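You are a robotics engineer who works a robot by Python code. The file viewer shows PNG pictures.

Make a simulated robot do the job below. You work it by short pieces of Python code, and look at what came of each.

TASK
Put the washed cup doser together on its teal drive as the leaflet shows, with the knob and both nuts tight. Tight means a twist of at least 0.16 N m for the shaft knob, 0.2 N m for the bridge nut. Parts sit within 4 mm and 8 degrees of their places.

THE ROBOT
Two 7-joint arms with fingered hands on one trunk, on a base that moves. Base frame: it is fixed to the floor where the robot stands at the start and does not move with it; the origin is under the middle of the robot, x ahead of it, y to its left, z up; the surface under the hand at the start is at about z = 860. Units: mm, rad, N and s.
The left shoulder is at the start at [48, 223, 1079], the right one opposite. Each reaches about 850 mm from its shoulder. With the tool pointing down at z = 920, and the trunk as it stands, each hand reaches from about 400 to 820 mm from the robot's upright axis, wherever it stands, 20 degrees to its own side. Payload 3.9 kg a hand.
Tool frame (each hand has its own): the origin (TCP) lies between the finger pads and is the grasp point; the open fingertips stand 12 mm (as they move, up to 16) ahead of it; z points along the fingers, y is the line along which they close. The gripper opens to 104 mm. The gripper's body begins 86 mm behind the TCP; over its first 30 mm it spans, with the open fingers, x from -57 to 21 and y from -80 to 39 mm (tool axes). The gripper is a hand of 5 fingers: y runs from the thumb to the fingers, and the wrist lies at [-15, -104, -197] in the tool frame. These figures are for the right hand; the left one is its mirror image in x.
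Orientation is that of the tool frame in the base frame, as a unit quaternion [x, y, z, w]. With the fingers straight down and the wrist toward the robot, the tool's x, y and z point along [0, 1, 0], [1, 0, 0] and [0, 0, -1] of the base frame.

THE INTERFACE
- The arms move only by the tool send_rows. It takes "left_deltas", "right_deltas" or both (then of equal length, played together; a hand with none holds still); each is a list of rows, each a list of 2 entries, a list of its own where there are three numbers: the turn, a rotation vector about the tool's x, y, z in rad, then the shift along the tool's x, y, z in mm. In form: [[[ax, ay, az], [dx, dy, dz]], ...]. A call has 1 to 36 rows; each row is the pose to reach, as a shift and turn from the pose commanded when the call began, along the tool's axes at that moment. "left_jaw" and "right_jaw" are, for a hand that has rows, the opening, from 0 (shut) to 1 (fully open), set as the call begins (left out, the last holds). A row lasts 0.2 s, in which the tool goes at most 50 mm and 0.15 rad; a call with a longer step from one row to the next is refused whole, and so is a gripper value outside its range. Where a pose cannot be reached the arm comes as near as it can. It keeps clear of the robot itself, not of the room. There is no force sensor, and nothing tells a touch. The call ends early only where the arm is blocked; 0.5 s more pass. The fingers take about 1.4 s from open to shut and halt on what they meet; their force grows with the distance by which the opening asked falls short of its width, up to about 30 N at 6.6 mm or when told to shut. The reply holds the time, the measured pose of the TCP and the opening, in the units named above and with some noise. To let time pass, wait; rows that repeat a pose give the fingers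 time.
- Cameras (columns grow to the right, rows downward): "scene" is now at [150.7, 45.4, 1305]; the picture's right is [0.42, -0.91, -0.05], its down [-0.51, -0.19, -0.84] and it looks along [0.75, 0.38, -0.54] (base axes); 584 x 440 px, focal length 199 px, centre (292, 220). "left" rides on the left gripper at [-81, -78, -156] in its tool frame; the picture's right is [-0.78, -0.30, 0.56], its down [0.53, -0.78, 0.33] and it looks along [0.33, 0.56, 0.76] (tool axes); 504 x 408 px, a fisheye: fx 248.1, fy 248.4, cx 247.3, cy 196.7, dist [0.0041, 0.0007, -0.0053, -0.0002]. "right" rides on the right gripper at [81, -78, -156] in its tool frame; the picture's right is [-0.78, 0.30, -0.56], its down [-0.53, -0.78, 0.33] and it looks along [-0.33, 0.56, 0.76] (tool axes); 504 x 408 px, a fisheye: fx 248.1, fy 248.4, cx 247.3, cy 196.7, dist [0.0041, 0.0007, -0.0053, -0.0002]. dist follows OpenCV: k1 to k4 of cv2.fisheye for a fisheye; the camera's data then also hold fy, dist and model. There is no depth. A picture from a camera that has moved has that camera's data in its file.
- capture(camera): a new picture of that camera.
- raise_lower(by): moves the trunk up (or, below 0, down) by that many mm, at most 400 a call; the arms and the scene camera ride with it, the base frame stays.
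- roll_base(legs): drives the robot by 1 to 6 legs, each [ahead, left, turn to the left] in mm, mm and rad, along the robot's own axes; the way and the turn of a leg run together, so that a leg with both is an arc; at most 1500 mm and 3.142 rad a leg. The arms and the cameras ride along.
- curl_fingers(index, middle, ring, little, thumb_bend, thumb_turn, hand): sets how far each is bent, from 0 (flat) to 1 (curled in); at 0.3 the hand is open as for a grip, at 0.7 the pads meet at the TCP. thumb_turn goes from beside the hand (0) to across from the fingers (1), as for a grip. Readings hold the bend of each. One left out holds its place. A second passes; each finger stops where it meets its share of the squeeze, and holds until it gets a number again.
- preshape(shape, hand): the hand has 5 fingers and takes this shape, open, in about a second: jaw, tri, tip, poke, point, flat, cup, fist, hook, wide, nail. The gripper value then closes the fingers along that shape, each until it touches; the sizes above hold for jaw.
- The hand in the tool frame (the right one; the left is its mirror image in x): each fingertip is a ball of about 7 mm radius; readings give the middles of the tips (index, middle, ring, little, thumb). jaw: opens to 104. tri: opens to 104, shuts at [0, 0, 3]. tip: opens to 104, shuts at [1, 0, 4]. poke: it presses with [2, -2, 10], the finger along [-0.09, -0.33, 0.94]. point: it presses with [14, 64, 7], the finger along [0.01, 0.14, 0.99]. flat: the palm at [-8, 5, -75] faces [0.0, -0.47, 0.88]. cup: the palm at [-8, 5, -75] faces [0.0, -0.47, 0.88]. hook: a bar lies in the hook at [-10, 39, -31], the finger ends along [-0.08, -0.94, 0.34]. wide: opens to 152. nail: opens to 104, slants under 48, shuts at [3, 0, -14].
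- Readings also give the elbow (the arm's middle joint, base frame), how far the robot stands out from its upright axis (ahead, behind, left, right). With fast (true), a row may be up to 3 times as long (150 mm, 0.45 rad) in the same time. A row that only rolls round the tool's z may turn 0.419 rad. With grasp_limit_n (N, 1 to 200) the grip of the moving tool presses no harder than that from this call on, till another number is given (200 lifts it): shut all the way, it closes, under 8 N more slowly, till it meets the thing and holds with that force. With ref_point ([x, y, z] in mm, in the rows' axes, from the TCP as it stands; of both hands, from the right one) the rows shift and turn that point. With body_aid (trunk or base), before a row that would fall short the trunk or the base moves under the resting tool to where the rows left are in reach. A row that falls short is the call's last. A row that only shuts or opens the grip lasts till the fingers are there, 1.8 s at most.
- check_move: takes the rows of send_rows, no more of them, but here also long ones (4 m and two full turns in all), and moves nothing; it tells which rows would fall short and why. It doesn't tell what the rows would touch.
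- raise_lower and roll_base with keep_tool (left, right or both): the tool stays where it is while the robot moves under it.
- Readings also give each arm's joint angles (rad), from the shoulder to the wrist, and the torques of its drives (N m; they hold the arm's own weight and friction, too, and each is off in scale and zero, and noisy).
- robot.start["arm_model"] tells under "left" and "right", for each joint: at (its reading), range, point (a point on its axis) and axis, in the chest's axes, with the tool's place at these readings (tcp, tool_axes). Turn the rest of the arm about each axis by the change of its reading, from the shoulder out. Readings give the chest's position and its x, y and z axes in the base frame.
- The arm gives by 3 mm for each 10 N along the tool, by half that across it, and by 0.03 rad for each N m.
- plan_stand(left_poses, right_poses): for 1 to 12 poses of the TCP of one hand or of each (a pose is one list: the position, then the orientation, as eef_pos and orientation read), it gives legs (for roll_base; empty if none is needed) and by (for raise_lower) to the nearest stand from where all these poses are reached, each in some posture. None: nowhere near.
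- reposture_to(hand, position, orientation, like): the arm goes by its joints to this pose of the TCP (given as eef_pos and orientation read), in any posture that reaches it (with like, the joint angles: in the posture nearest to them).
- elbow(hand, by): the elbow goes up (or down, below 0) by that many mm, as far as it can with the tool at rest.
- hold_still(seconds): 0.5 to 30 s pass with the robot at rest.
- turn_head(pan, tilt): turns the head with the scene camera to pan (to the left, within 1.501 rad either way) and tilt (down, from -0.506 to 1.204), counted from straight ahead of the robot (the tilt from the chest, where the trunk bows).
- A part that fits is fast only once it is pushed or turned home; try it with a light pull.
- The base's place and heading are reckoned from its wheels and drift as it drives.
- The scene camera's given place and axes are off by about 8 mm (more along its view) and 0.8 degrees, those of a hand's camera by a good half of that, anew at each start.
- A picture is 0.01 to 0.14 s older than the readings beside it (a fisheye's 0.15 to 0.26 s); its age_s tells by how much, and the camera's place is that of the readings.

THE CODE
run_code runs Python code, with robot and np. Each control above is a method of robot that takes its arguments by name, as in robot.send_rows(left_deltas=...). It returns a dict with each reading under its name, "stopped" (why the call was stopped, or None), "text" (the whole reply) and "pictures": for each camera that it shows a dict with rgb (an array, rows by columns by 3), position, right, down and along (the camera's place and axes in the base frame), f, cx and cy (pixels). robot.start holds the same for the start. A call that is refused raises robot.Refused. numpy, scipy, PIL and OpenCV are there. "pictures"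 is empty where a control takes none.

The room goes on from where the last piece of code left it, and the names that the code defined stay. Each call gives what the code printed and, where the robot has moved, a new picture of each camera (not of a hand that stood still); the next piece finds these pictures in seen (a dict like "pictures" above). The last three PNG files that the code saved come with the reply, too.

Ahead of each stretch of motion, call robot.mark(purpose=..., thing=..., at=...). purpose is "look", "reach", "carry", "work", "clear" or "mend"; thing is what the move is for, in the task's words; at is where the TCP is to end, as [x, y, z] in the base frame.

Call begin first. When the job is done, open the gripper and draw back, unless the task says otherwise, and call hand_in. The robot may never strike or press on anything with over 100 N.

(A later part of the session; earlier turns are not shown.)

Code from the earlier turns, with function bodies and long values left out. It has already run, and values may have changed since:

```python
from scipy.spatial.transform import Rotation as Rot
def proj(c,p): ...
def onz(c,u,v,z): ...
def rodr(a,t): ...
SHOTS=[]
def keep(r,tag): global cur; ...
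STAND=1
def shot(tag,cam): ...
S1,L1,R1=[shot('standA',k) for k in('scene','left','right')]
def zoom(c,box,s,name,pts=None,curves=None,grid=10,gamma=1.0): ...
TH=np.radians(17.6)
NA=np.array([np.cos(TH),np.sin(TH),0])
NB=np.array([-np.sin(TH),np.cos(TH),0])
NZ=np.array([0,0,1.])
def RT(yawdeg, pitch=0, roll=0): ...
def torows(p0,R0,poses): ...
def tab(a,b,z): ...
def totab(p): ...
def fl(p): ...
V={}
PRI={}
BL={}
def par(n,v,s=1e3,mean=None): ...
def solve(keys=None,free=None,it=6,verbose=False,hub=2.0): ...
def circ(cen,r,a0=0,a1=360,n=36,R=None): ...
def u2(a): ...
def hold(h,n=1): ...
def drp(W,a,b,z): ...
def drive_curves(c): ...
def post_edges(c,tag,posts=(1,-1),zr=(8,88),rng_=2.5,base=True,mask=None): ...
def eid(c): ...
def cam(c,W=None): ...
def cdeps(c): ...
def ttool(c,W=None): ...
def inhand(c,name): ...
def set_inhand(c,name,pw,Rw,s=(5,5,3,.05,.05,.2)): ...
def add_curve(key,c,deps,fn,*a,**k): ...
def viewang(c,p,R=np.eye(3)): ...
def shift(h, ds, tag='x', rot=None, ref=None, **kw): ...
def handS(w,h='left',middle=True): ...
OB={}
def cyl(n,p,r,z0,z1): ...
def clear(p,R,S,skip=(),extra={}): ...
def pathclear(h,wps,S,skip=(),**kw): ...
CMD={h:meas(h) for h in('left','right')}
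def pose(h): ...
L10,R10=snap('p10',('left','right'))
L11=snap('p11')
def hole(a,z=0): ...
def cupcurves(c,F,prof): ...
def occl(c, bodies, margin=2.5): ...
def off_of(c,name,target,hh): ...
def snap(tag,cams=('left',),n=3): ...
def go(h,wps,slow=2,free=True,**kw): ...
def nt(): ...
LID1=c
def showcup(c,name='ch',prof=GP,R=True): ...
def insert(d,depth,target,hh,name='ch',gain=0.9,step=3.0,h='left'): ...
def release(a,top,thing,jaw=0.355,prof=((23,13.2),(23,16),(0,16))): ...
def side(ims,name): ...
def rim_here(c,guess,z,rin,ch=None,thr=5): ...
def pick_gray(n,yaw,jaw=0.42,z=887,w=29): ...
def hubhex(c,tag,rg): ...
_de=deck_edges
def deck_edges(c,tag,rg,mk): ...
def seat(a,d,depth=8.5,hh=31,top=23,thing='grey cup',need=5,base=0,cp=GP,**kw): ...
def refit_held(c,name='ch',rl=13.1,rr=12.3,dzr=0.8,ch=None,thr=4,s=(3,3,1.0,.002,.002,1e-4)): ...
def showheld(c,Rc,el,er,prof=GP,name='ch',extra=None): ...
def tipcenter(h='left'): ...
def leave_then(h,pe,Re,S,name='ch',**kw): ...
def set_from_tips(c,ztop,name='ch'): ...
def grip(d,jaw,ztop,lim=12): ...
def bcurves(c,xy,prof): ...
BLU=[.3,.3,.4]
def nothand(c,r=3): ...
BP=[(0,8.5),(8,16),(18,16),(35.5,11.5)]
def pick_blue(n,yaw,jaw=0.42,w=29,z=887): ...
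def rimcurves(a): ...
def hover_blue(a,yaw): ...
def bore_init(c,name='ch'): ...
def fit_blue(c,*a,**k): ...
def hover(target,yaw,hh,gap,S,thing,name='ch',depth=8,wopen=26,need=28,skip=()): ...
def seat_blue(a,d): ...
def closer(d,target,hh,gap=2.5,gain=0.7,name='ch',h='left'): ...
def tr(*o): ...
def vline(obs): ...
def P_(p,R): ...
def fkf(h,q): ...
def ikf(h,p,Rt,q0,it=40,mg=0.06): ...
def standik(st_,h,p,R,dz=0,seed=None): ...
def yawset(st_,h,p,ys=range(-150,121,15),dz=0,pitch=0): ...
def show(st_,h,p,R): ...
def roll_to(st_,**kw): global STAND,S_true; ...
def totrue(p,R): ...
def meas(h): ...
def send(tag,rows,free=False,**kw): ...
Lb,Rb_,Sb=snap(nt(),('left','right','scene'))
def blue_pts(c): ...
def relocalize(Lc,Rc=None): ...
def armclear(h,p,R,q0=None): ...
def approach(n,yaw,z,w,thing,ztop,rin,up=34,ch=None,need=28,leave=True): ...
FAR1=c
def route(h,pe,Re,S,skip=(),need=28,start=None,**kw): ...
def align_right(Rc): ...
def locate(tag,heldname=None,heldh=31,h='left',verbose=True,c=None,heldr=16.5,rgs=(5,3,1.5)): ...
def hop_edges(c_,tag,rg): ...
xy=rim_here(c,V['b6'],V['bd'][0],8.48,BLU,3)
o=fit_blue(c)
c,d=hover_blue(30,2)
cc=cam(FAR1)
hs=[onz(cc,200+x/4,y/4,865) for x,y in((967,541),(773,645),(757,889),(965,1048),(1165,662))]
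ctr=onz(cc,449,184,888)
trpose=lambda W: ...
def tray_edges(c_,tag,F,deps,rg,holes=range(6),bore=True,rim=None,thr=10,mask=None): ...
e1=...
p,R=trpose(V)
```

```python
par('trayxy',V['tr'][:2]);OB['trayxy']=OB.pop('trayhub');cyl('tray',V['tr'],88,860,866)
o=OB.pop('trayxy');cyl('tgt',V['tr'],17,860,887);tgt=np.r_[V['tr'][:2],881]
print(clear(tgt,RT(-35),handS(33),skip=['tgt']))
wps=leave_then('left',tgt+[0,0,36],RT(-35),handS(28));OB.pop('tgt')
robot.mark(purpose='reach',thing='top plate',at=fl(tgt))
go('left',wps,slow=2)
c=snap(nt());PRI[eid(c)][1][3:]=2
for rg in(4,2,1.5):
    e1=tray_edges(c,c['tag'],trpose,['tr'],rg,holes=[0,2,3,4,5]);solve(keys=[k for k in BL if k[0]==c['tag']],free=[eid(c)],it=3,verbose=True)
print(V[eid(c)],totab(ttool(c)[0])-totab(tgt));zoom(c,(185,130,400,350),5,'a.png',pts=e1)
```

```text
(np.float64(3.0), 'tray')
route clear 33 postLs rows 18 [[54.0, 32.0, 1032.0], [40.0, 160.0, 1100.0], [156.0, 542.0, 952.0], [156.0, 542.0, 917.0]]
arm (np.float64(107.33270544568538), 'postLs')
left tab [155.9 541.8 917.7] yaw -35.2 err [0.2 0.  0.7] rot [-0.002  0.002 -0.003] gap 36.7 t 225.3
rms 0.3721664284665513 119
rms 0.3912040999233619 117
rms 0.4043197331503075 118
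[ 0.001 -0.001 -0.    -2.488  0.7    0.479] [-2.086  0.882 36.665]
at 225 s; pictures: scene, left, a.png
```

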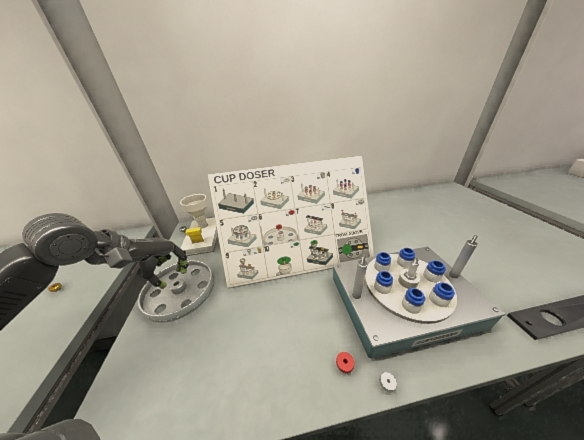

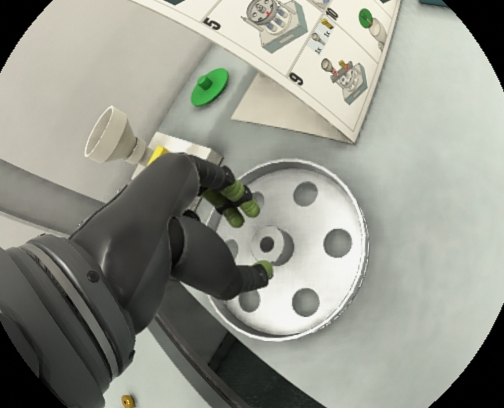

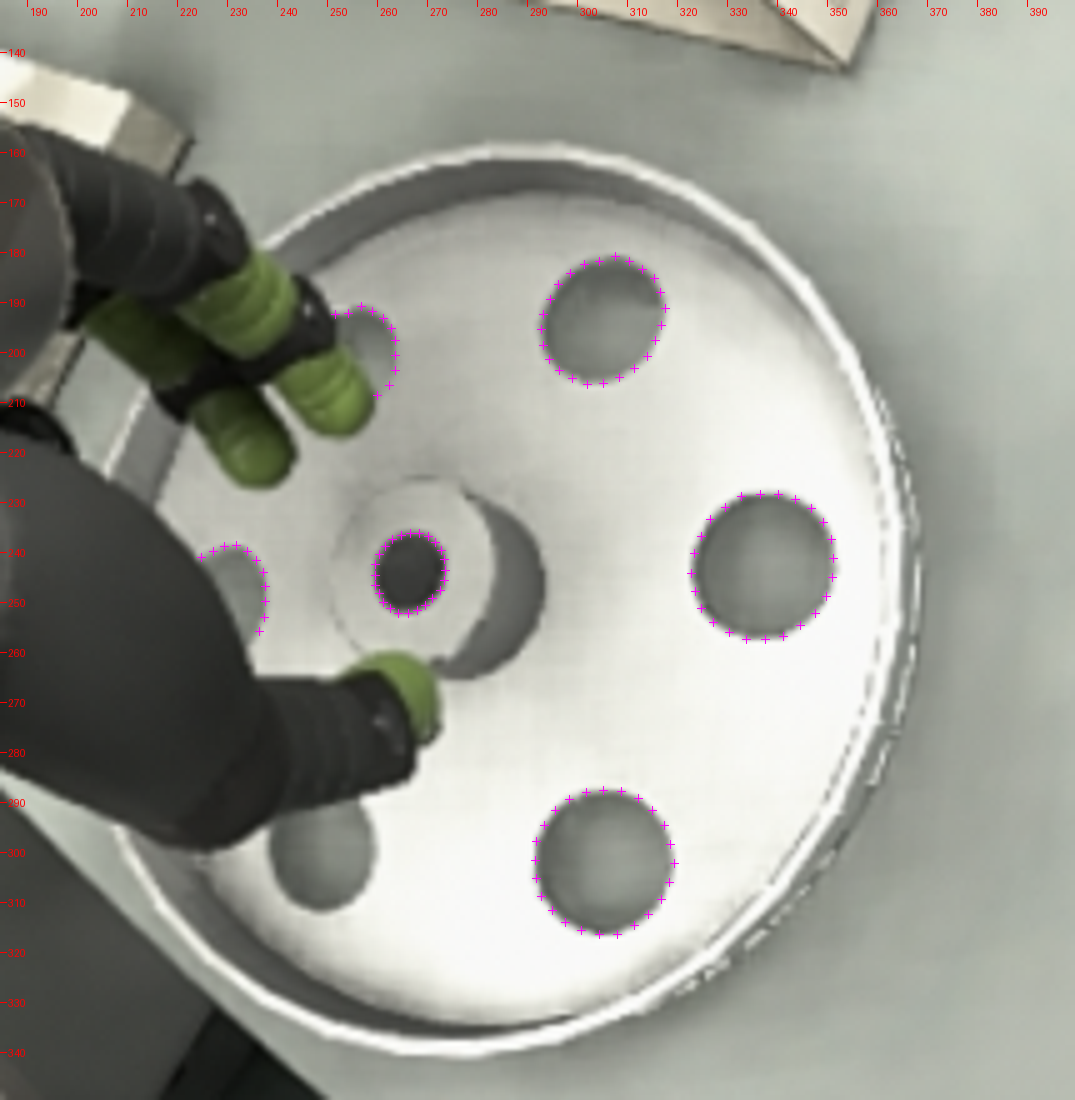

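```python
def restand(dx):
    dx=np.r_[dx,0];V['s%d'%STAND][:2]+=dx[:2]
    for n in{s['eid'] for s in SHOTS if s['stand']==STAND and 'eid' in s}:
        if np.abs(V[n]-PRI[n][0]).max()>1e-9:V[n][3:]-=dx
    for h in CMD:CMD[h]=(CMD[h][0]+dx,CMD[h][1])
restand([-2.2,0])
d=tgt-ttool(c)[0];print(d)
shift('left',[d*[.7,.7,.2],d*[1,1,.55],d*[1,1,.85],d],free=True,left_jaw=0.47)
r=send('x',hold('left'),left_jaw=0.0,grasp_limit_n=20);print(r['left_fingertips'])
c=snap(nt());set_inhand(c,'th',*trpose(V),s=(4,4,2,.02,.02,.05))
def fit_tray(c,Rc=None,rgs=(4,2,1.5),holesL=[3,4,5],holesR=(),mask=None):
    F=inhand(c,'th');tg='T'+c['tag']
    for rg in rgs:
        el=tray_edges(c,tg,F,['th'],rg,holes=holesL,mask=mask);er=None
        if Rc is not None:
            a=viewang(Rc,*F(V));p,R=F(V);a-=0
            er=[add_curve((tg,'rimR'),Rc,['th'],lambda W:circ(F(W)[0]-F(W)[1][:,2]*5.5,87.3,a-60,a+75,24,F(W)[1]),0,rg,neff=4,sig=.6,thr=8)]
            if len(holesR):er.append(tray_edges(Rc,tg+'R',F,['th'],rg,holes=holesR,bore=False))
            er=np.vstack(er)
        ks=[k for k in BL if k[0] in(tg,tg+'R')];solve(keys=ks,free=['th'],it=3)
    f=np.concatenate([BL[k][1](V) for k in ks]);print('tray in hand',V['th'],len(f),'rms %.2f'%np.sqrt(np.mean(f**2)))
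    for k in ks:BL.pop(k)
    return el,er
print([proj(cam(c),trpose(V)[0]+trpose(V)[1]@u2(k*np.pi/3)*60).round() for k in range(6)])
el,_=fit_tray(c,holesL=[2,3,4,5]);zoom(c,(185,130,400,350),5,'a.png',pts=el)
```

```text
[  2.255  -0.195 -36.665]
left tab [157.9 542.5 880.9] yaw -35.3 err [2.1 0.9 0.4] rot [-0.001  0.001 -0.004] gap 46.6 t 226.5
left tab [157.8 542.1 880.9] yaw -35.2 err [1.5 0.3 0.3] rot [-0.001  0.    -0.003] gap 25.7 t 228.6
[[-9.0, 17.5, 4.0], [8.6, 17.9, 4.2], [25.1, -6.4, -63.4], [35.8, -7.1, -68.6], [1.2, -24.6, 2.9]]
[array([208., 247.]), array([229., 302.]), array([292., 307.]), array([330., 238.]), array([293., 181.]), array([236., 193.])]
tray in hand [-0.024 -2.847 14.628 -0.003  0.012 -0.43 ] 96 rms 0.35
at 229 s; pictures: scene, left, a.png
```

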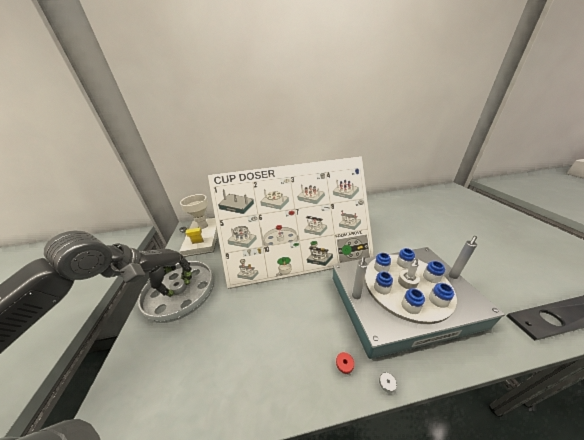

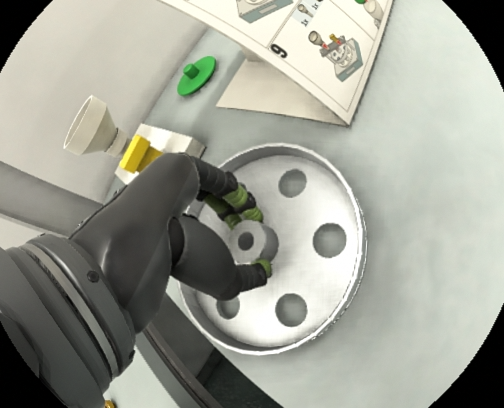

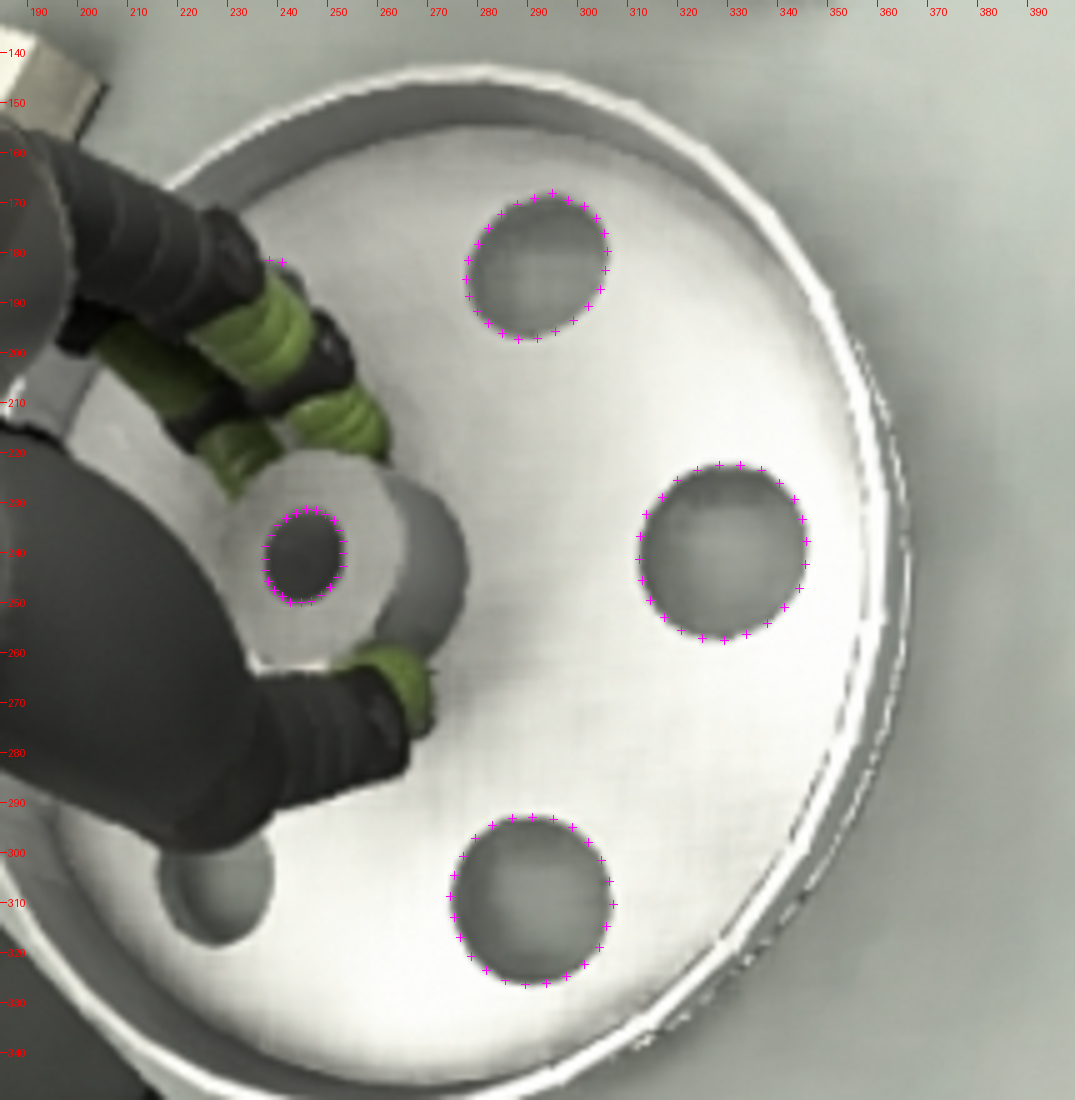

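```python
OB.pop('tray')
ring=np.array([[76*np.cos(a),76*np.sin(a)-2.8,9,13] for a in np.linspace(0,2*np.pi,28,endpoint=False)]+[[45*np.cos(a),45*np.sin(a)-2.8,12,10] for a in np.linspace(0,2*np.pi,14,endpoint=False)])
ST=np.vstack([handS(22),ring])
def aimT(name,pw,ang,level=False):
    x=V[name];M=Rot.from_rotvec([x[3]*level,x[4]*level,0]).as_matrix()@np.diag([1,-1,-1.])@rodr(NZ,x[5])
    R=rodr(NZ,ang)@M.T;return pw-R@x[:3],R
angT=V['pl2'][3]+np.pi/3;print(np.degrees(angT-V['tr'][3]))
pT,RTg=aimT('th',drp(V,0,0,94),angT);p,R=pose('left')
wps=[(p+NZ*90-NA*10,R),(tab(50,400,1040),R),(tab(10,240,1082),RTg),(np.r_[pT[:2],1082],RTg),(pT,RTg)]
pathclear('left',wps,ST,vmax=34,blend=25);print(min(armclear('left',*w)[0] for w in wps))
robot.mark(purpose='carry',thing='top plate',at=fl(pT-NZ*46))
go('left',wps,slow=2,vmax=34,blend=25)
c=snap(nt());Rc=snap(c['tag'],('right',));print(cur['left_fingertips'])
el,_=fit_tray(c,holesL=[2,3,4]);zoom(c,(140,40,440,408),3,'a.png',pts=el,curves=drive_curves(c))
p,R=inhand(c,'th')(V);zoom(Rc,(0,40,150,220),6,'b.png',curves=[proj(cam(Rc),circ(p+R[:,2]*z,87.4,0,359.9,R=R)[0]) for z in(17,-5.5)])
```

```text
0.6127699191312983
clear 40 40 41 33 25 26 31 44 62 78 89 97 70 47 31 30 29 40 30 29 29 29 22 20
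(np.float64(155.23884168023966), 'postLs')
left tab [   3.    -2.8 1021.3] yaw -34.6 err [ 0.7 -1.4 -0.6] rot [0.005 0.003 0.003] gap 21.1 t 234.9
[[-9.2, 14.8, 3.6], [8.9, 16.2, 4.1], [25.0, -4.2, -67.2], [36.7, -5.1, -70.7], [0.1, -22.8, 3.5]]
tray in hand [-0.928 -2.89  16.173  0.019 -0.069 -0.383] 88 rms 0.62
at 235 s; pictures: scene, left, a.png, b.png
```

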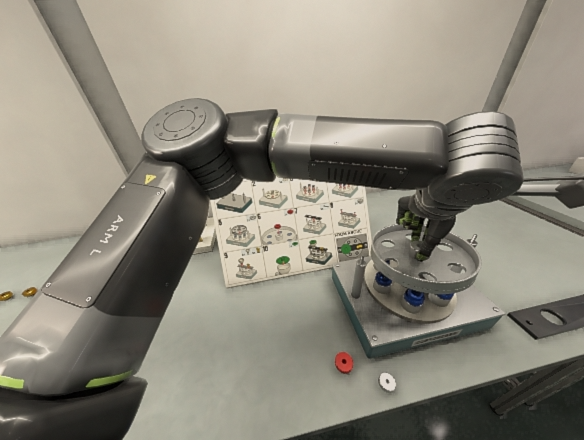

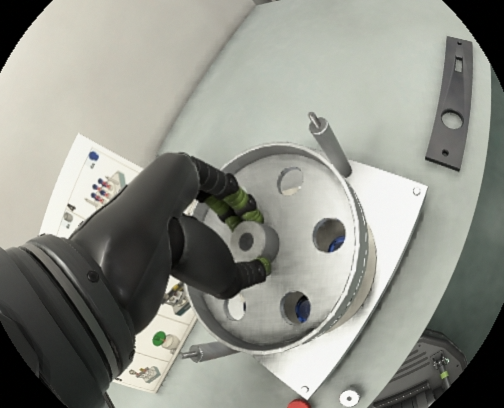

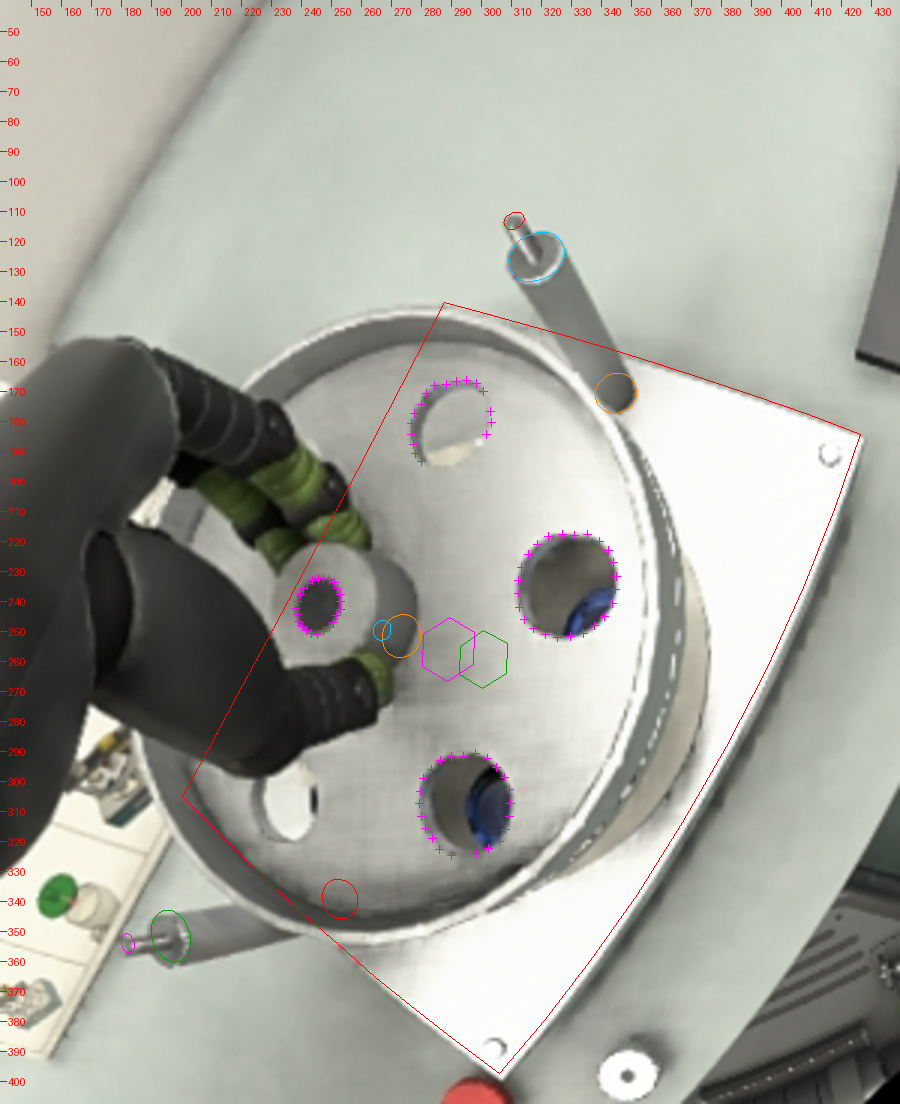

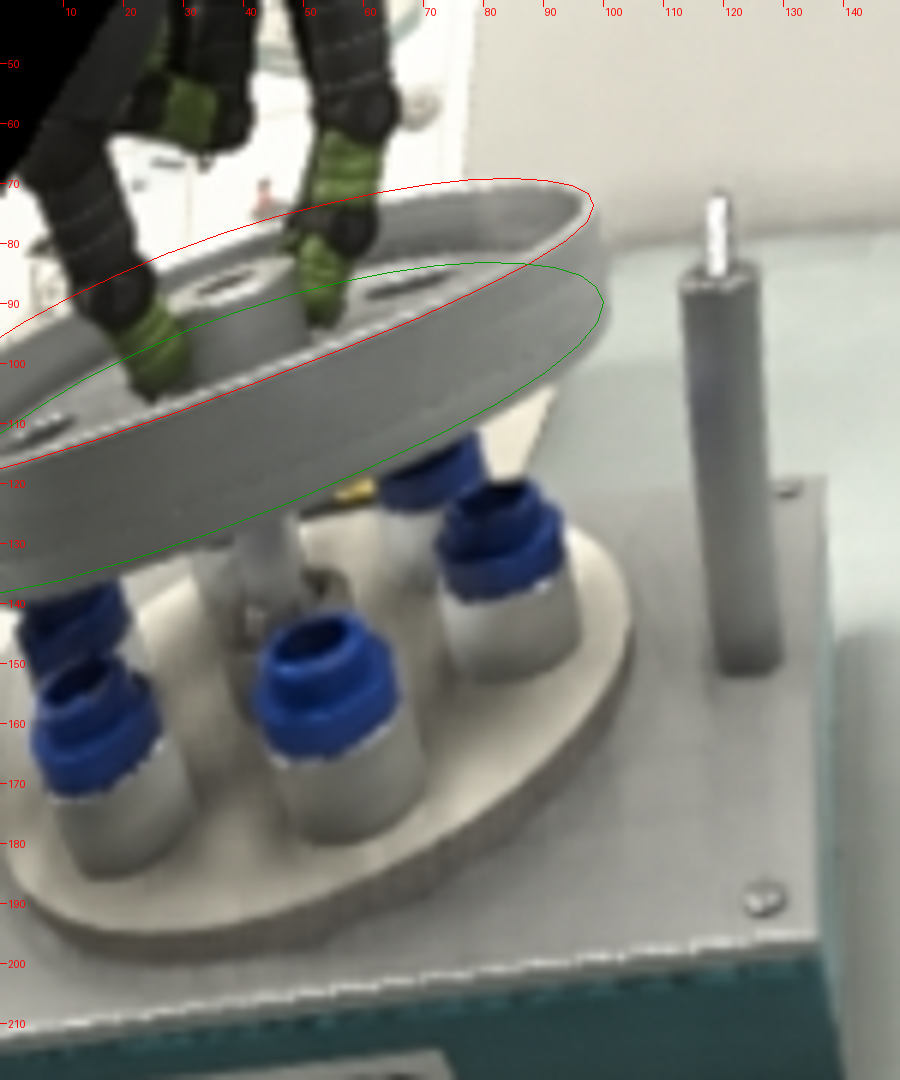

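```python
par('trr',[85.3,87.5,17,5.5],[2,2,3,2])
def rim_edges(c_,tag,F,deps,rg,mask=None,near=True,far=True,bottom=False,fr=(115,245),nr=(-60,60)):
    p,R=F(V);a=viewang(c_,p,R);E=[];mk=nothand(c_,2) if mask is None else mask
    top=lambda W:F(W)[0]+F(W)[1][:,2]*W['trr'][2]
    if far:E.append(add_curve((tag,'rfar'),c_,deps+['trr'],lambda W:circ(top(W),W['trr'][0],a+fr[0],a+fr[1],36,F(W)[1]),+1,rg,mask=mk,neff=8,thr=10))
    if near:E.append(add_curve((tag,'rnear'),c_,deps+['trr'],lambda W:circ(top(W),W['trr'][1],a+nr[0],a+nr[1],36,F(W)[1]),-1,rg,mask=mk,neff=8,thr=10))
    if bottom:E.append(add_curve((tag,'rbot'),c_,deps+['trr'],lambda W:circ(F(W)[0]-F(W)[1][:,2]*W['trr'][3],W['trr'][1],a+nr[0],a+nr[1],36,F(W)[1]),+1,rg,mask=mk,neff=5,thr=15,sig=.5))
    return np.vstack(E)
c79=shot('p79','left')
for rg in(2,1.2):
    rim_edges(c79,'p79',trpose,['tr'],rg);rim_edges(R1,'R1t',trpose,['tr'],rg)
    solve(keys=[k for k in BL if k[0] in('p79','R1t')],free=['trr'],it=3,verbose=True)
print(V['trr'])
def fit_tray(c,Rc,rgs=(3,2,1.2),holesL=[2,3,4],pz=(50,92)):
    F=inhand(c,'th');tg='T'+c['tag'];par('th',V['th'],(3,3,3,.08,.08,.1));D=['th']+cdeps(c)[1:];PRI[eid(c)][1][3:]=1.5
    for rg in rgs:
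        p,R=F(V);tb=[(p+NZ*18,88,24)]
        el=[tray_edges(c,tg,F,D,rg,holes=holesL,thr=14),rim_edges(c,tg,F,D,rg)]
        mk=occl(c,tb+[(hole(0+30,0)*0+V['pl2'][:3],88,9)],2)
        el+=[post_edges(c,tg,rng_=rg,zr=(8,92),mask=mk),_de(c,tg,rg,mk)]
        mkR=occl(Rc,tb,2)
        er=[rim_edges(Rc,tg+'R',F,D,rg,bottom=True,fr=(100,150),nr=(-45,70)),post_edges(Rc,tg+'R',(-1,),rng_=rg,mask=mkR),_de(Rc,tg+'R',rg,mkR)]
        for a in(150,210,270):er.append(add_curve((tg+'R','bore',a),Rc,[],lambda W,a=a:circ(hole(a,40.5),8.45,n=24),+1,rg,ch=BLU,thr=4,neff=3,sig=.7,mask=mkR))
        ks=[k for k in BL if k[0] in(tg,tg+'R')];solve(keys=ks,free=['th',eid(c),eid(Rc)],it=3)
    f=np.concatenate([BL[k][1](V) for k in ks]);print('tray in hand',V['th'],len(f),'rms %.2f'%np.sqrt(np.mean(f**2)),'true-cmd',(np.array([NA,NB,NZ])@(ttool(c)[0]-pose('left')[0])).round(1))
    for k in ks:BL.pop(k)
    p,R=F(V);print('rel',(totab(p)-totab(drp(V,0,0,0))).round(2),'axis',(np.array([NA,NB])@R[:,2]).round(3),'ang %.2f'%np.degrees(np.arctan2(R[1,0],R[0,0])-angT))
    zoom(c,(150,90,430,400),3,'a.png',pts=np.vstack(el));zoom(Rc,(0,55,150,205),6,'b.png',pts=np.vstack(er))
fit_tray(c,Rc)
```

```text
rms 0.3943566652185131 123
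rms 0.37918696874782837 121
[85.01  87.275 16.591  5.5  ]
tray in hand [-1.023 -2.906 16.402  0.026 -0.086 -0.385] 382 rms 0.50 true-cmd [ 1.4 -2.2 -1.7]
rel [ 0.97 -3.25 90.34] axis [0.071 0.053] ang 2.70
at 235 s; pictures: a.png, b.png
```

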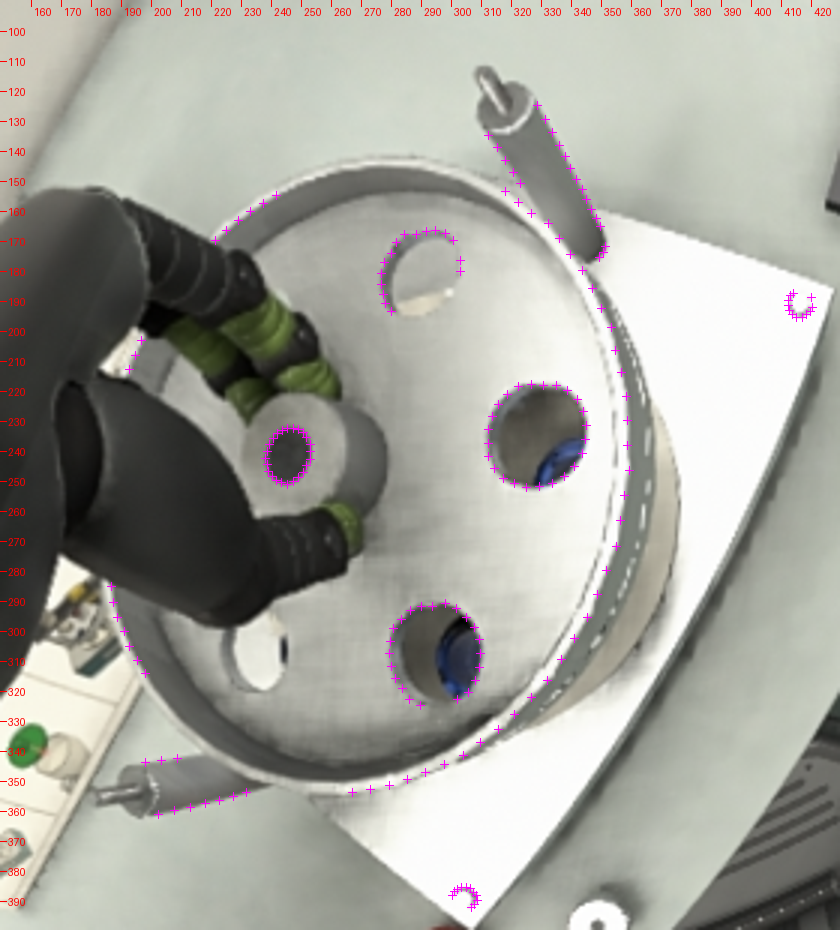

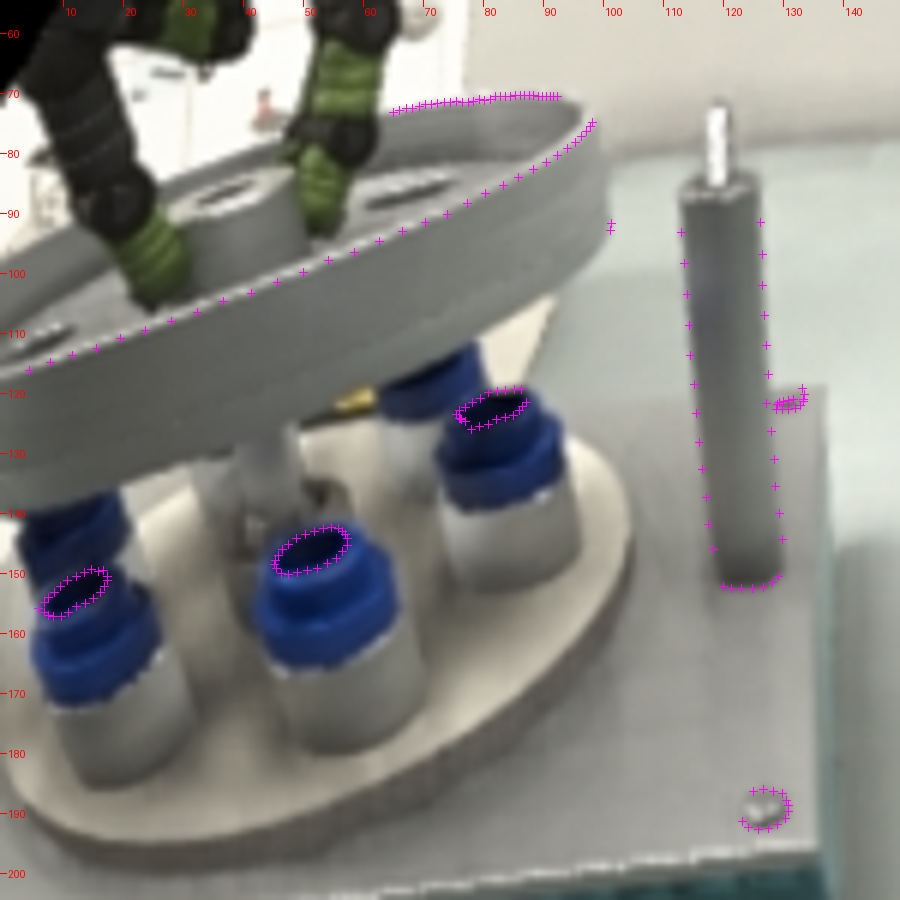

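```python
def tray_move(c,zs,gain=0.85):
    p0,R0=ttool(c);F=inhand(c,'th');pc,Rc_=F(V);poses=[]
    for z in zs:
        w=drp(V,0,0,z);w[:2]=pc[:2]+gain*(w-pc)[:2];poses.append(aimT('th',w,angT,True))
    return send('x',{'left_deltas':torows(p0,R0,poses)})
tray_move(c,[90.5,88,83,79,78])
c,Rc=snap(nt(),('left','right'));fit_tray(c,Rc)
```

```text
left tab [   1.3   -0.1 1009.4] yaw -37.6 err [ 0.9 -0.2 -0.2] rot [ 0.005  0.    -0.002] gap 21.1 t 236.2
tray in hand [-1.29  -3.011 16.206  0.024 -0.096 -0.372] 366 rms 0.54 true-cmd [-0.4 -1.6 -0.1]
rel [-1.88 -0.05 79.8 ] axis [0.003 0.008] ang 0.44
at 236 s; pictures: scene, left, a.png, b.png
```

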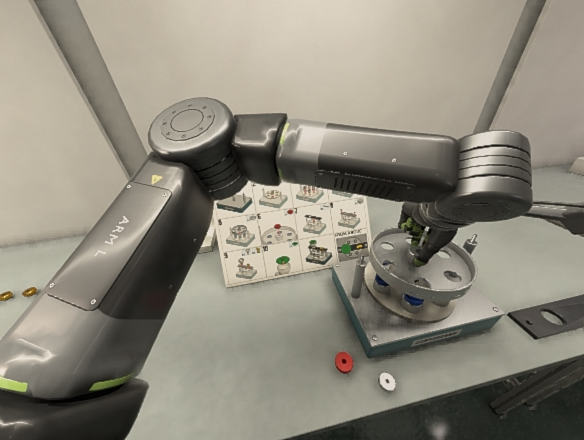

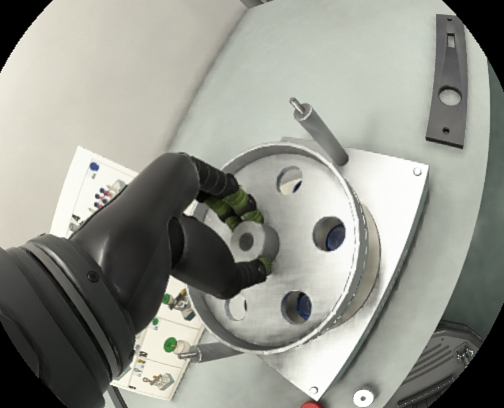

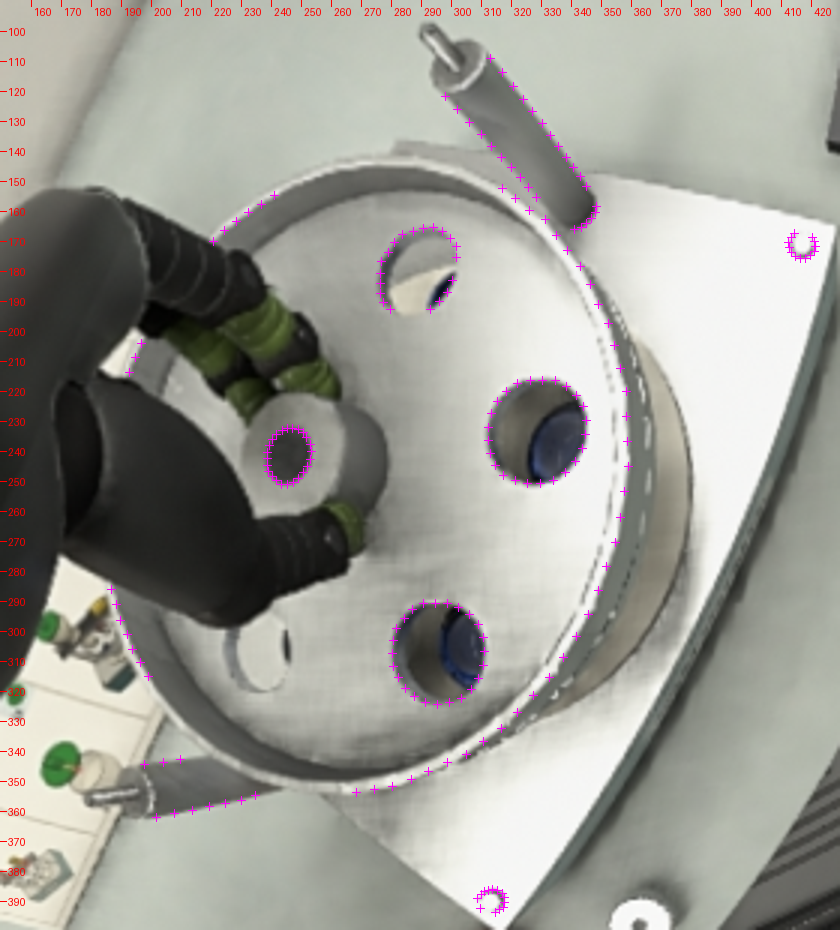

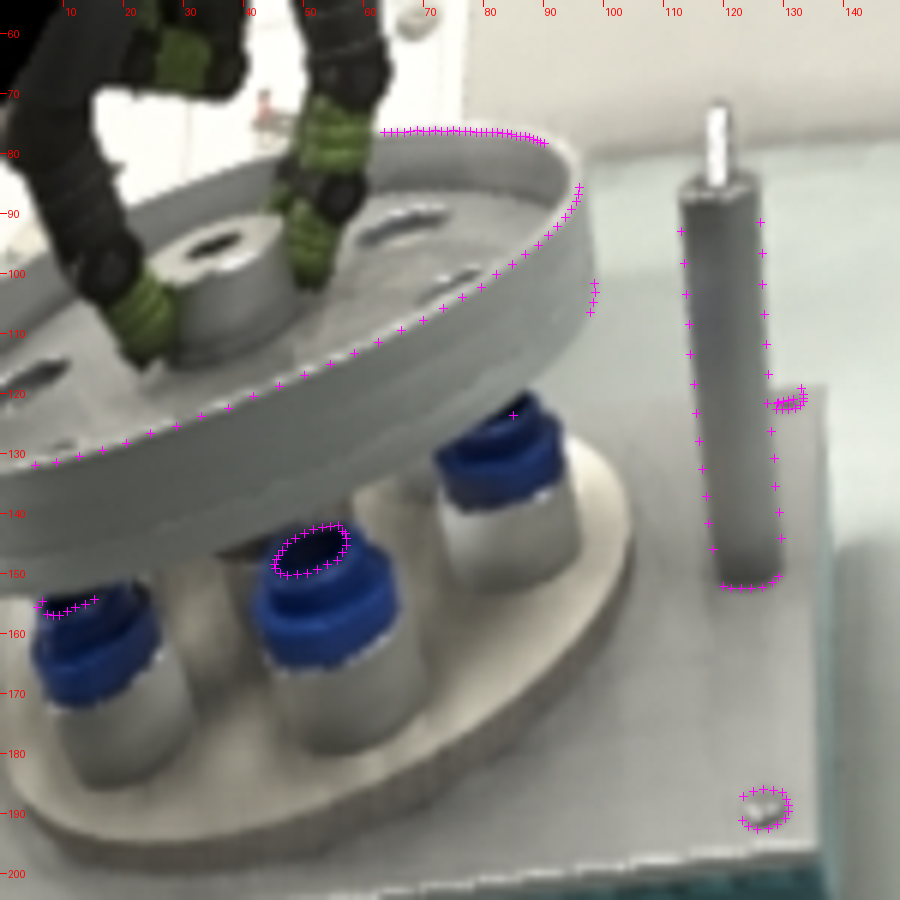

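```python
V['trr'][3]=7.5
tray_move(c,[79,77,74,70,66,62],gain=0.8)
c,Rc=snap(nt(),('left','right'));fit_tray(c,Rc)
```

```text
left tab [  2.9   0.5 990.8] yaw -38.2 err [ 1.1  0.7 -0.9] rot [ 0.004  0.002 -0.004] gap 21.1 t 237.7
tray in hand [-1.3   -3.049 16.243  0.025 -0.098 -0.369] 362 rms 0.50 true-cmd [ 1.  -1.6  0.5]
rel [ 0.92 -0.01 62.59] axis [ 0.004 -0.001] ang 0.12
at 238 s; pictures: scene, left, a.png, b.png
```

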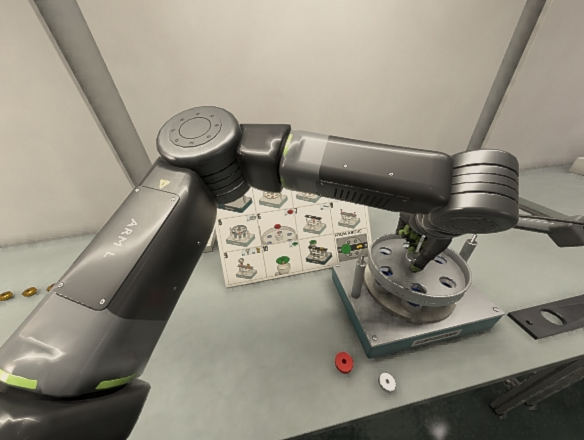

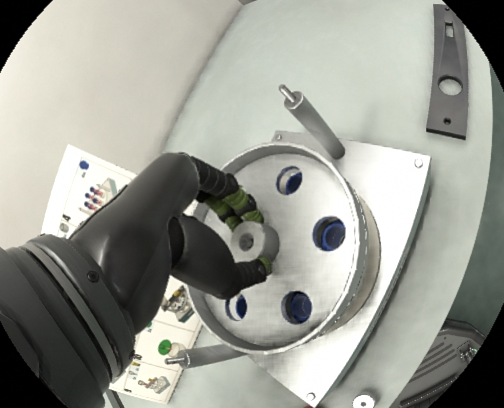

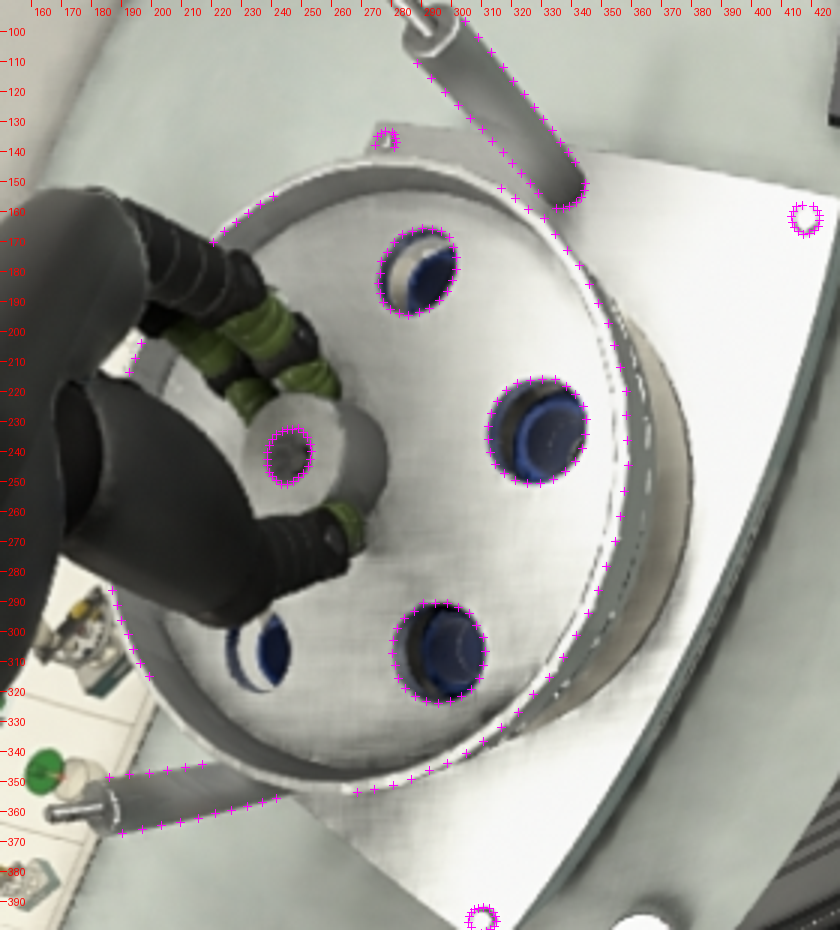

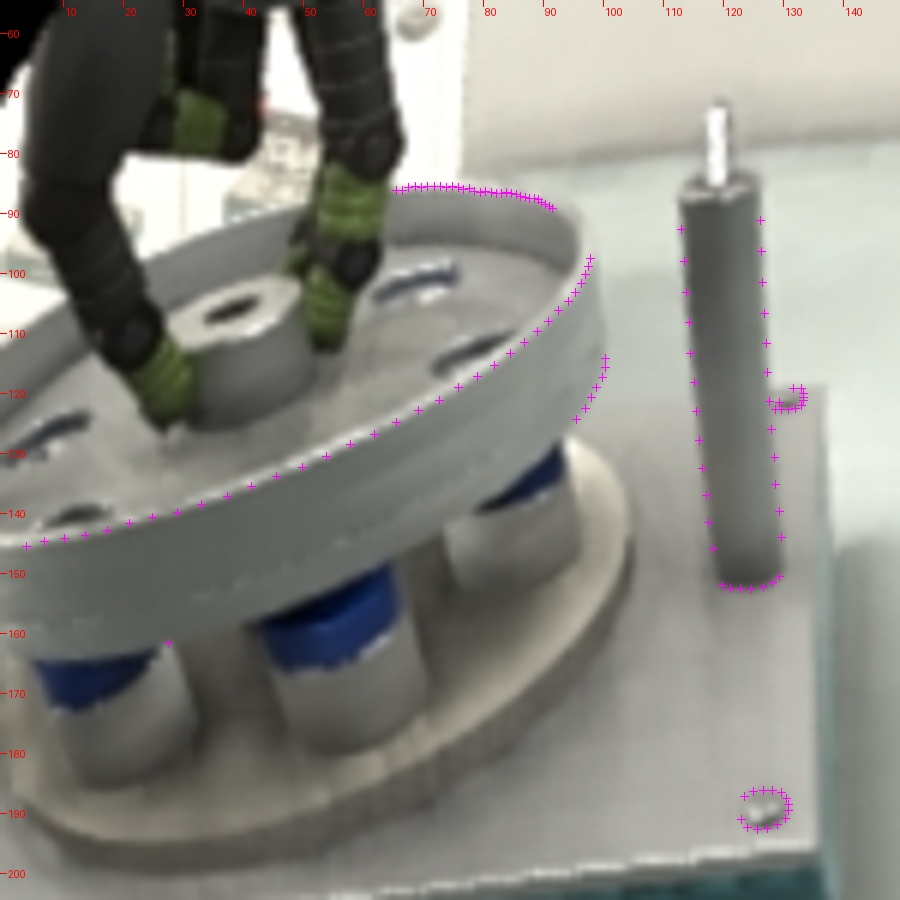

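```python
tray_move(c,[60,57,54,51,48.5,47],gain=0.6)
c,Rc=snap(nt(),('left','right'));fit_tray(c,Rc)
```

```text
left tab [  1.9  -0.4 980.5] yaw -38.3 err [ 0.7 -0.2  4.4] rot [ 0.002 -0.007 -0.004] gap 18.7 t 239.3
tray in hand [-0.342 -3.192 16.94   0.036 -0.098 -0.356] 340 rms 0.54 true-cmd [ 0.  -1.5  4.6]
rel [ 0.11  0.79 50.42] axis [ 0.001 -0.001] ang 0.63
at 239 s; pictures: scene, left, a.png, b.png
```

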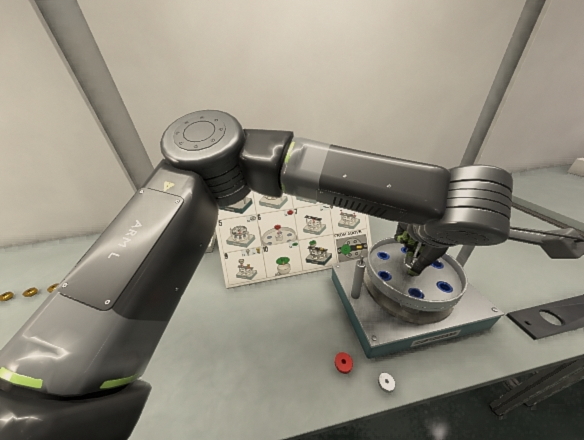

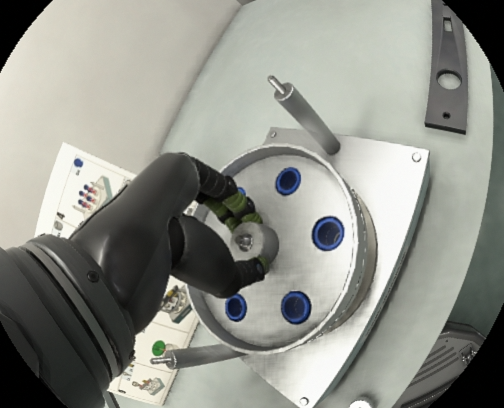

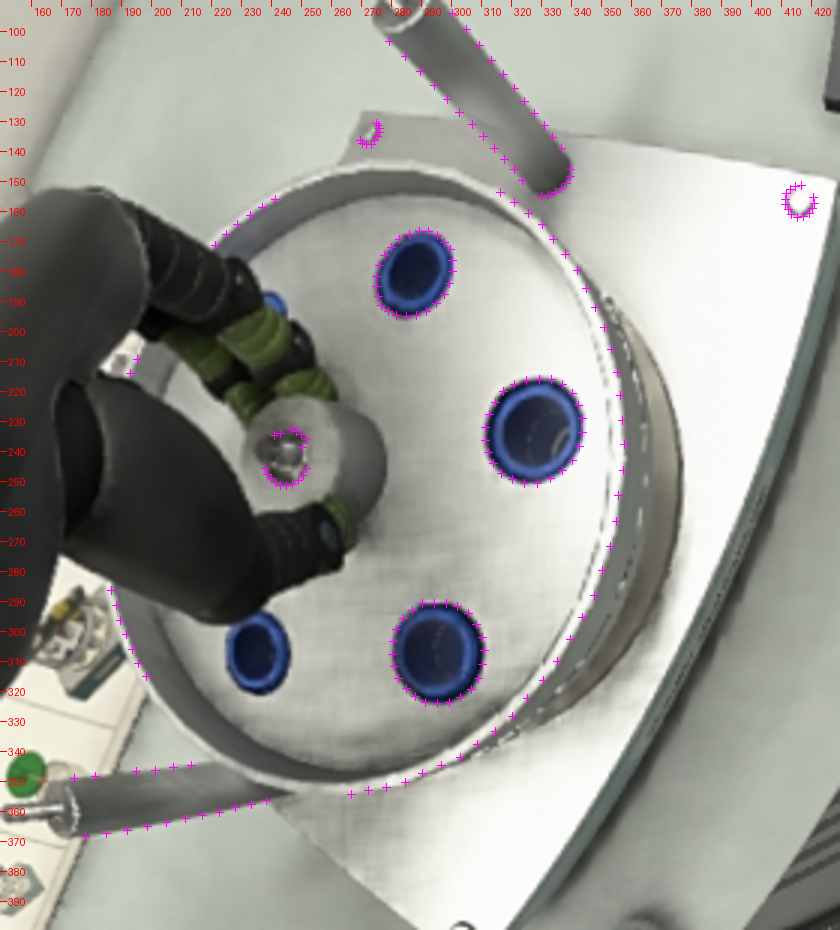

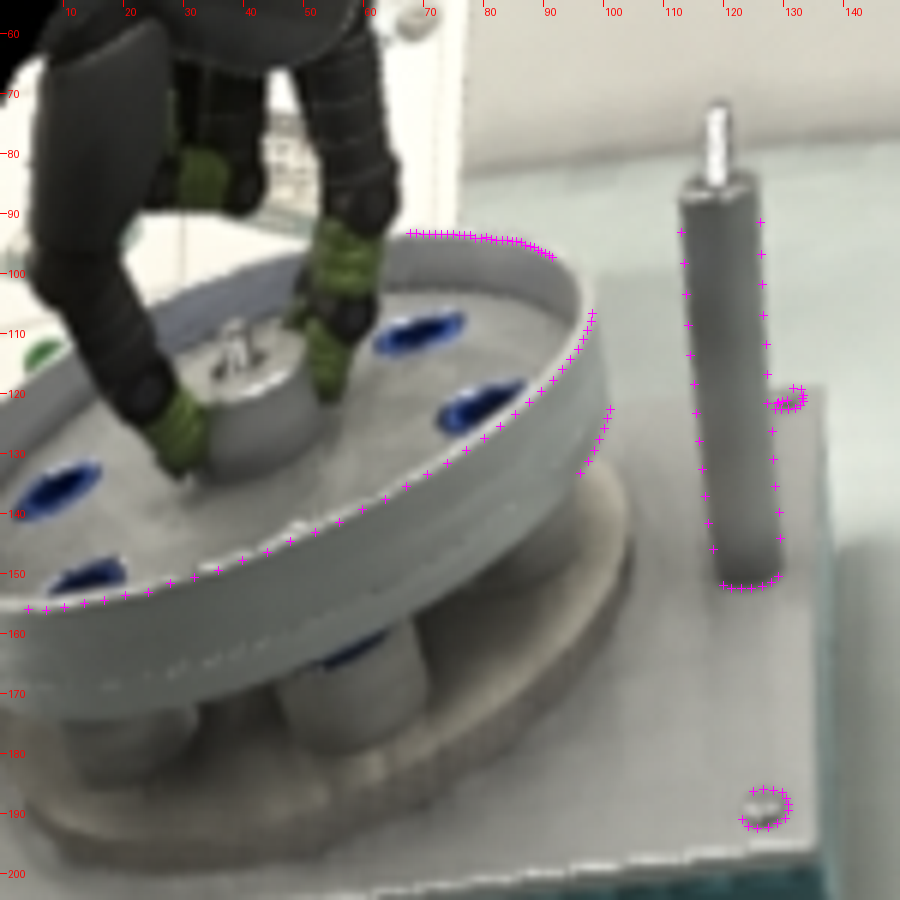

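```python
TRAY=inhand(c,'th')(V)
robot.mark(purpose='clear',thing='top plate',at=fl(tab(-40,20,1090)))
shift('left',[NZ*4],left_jaw=0.47);r=send('x',hold('left',2));print(r['left_finger_gap'])
zt_=V['dr'][2];cyl('trayon',drp(V,0,0,0),88,zt_+42,zt_+51);cyl('hub',drp(V,0,0,0),17,zt_,zt_+72)
for k in range(24):cyl('rim%d'%k,drp(V,*(u2(k*np.pi/12)[:2]*84),0),6,zt_+42,zt_+67.5)
EXTRA=[(drp(V,0,0,67.5),88,25),(drp(V,0,0,82),17,30),(drp(V,0,0,9.5),88,9)]
ims=[]
for c_,n in((L10,'red'),(L10,'nut1'),(L11,'nut1'),(LID1,'red'),(shot('p46','left'),'nut1'),(Sb,'red')):
    u,v=proj(cam(c_),V['p_'+n]-NZ*5);w=22 if c_ is not Sb else 16;ims.append(zoom(c_,(u-w,v-w,u+w,v+w),9 if c_ is not Sb else 12,None,gamma=0.7))
side(ims[:3],'a.png');side(ims[3:],'b.png')
```

```text
left tab [  1.3   0.6 982.3] yaw -38.2 err [0.1 0.8 2.1] rot [ 0.004 -0.004 -0.002] gap 23.3 t 240.0
left tab [  1.5   0.6 980.9] yaw -38.1 err [0.3 0.8 0.7] rot [ 0.006 -0.001  0.   ] gap 49.6 t 240.9
49.6
at 241 s; pictures: scene, left, a.png, b.png
```

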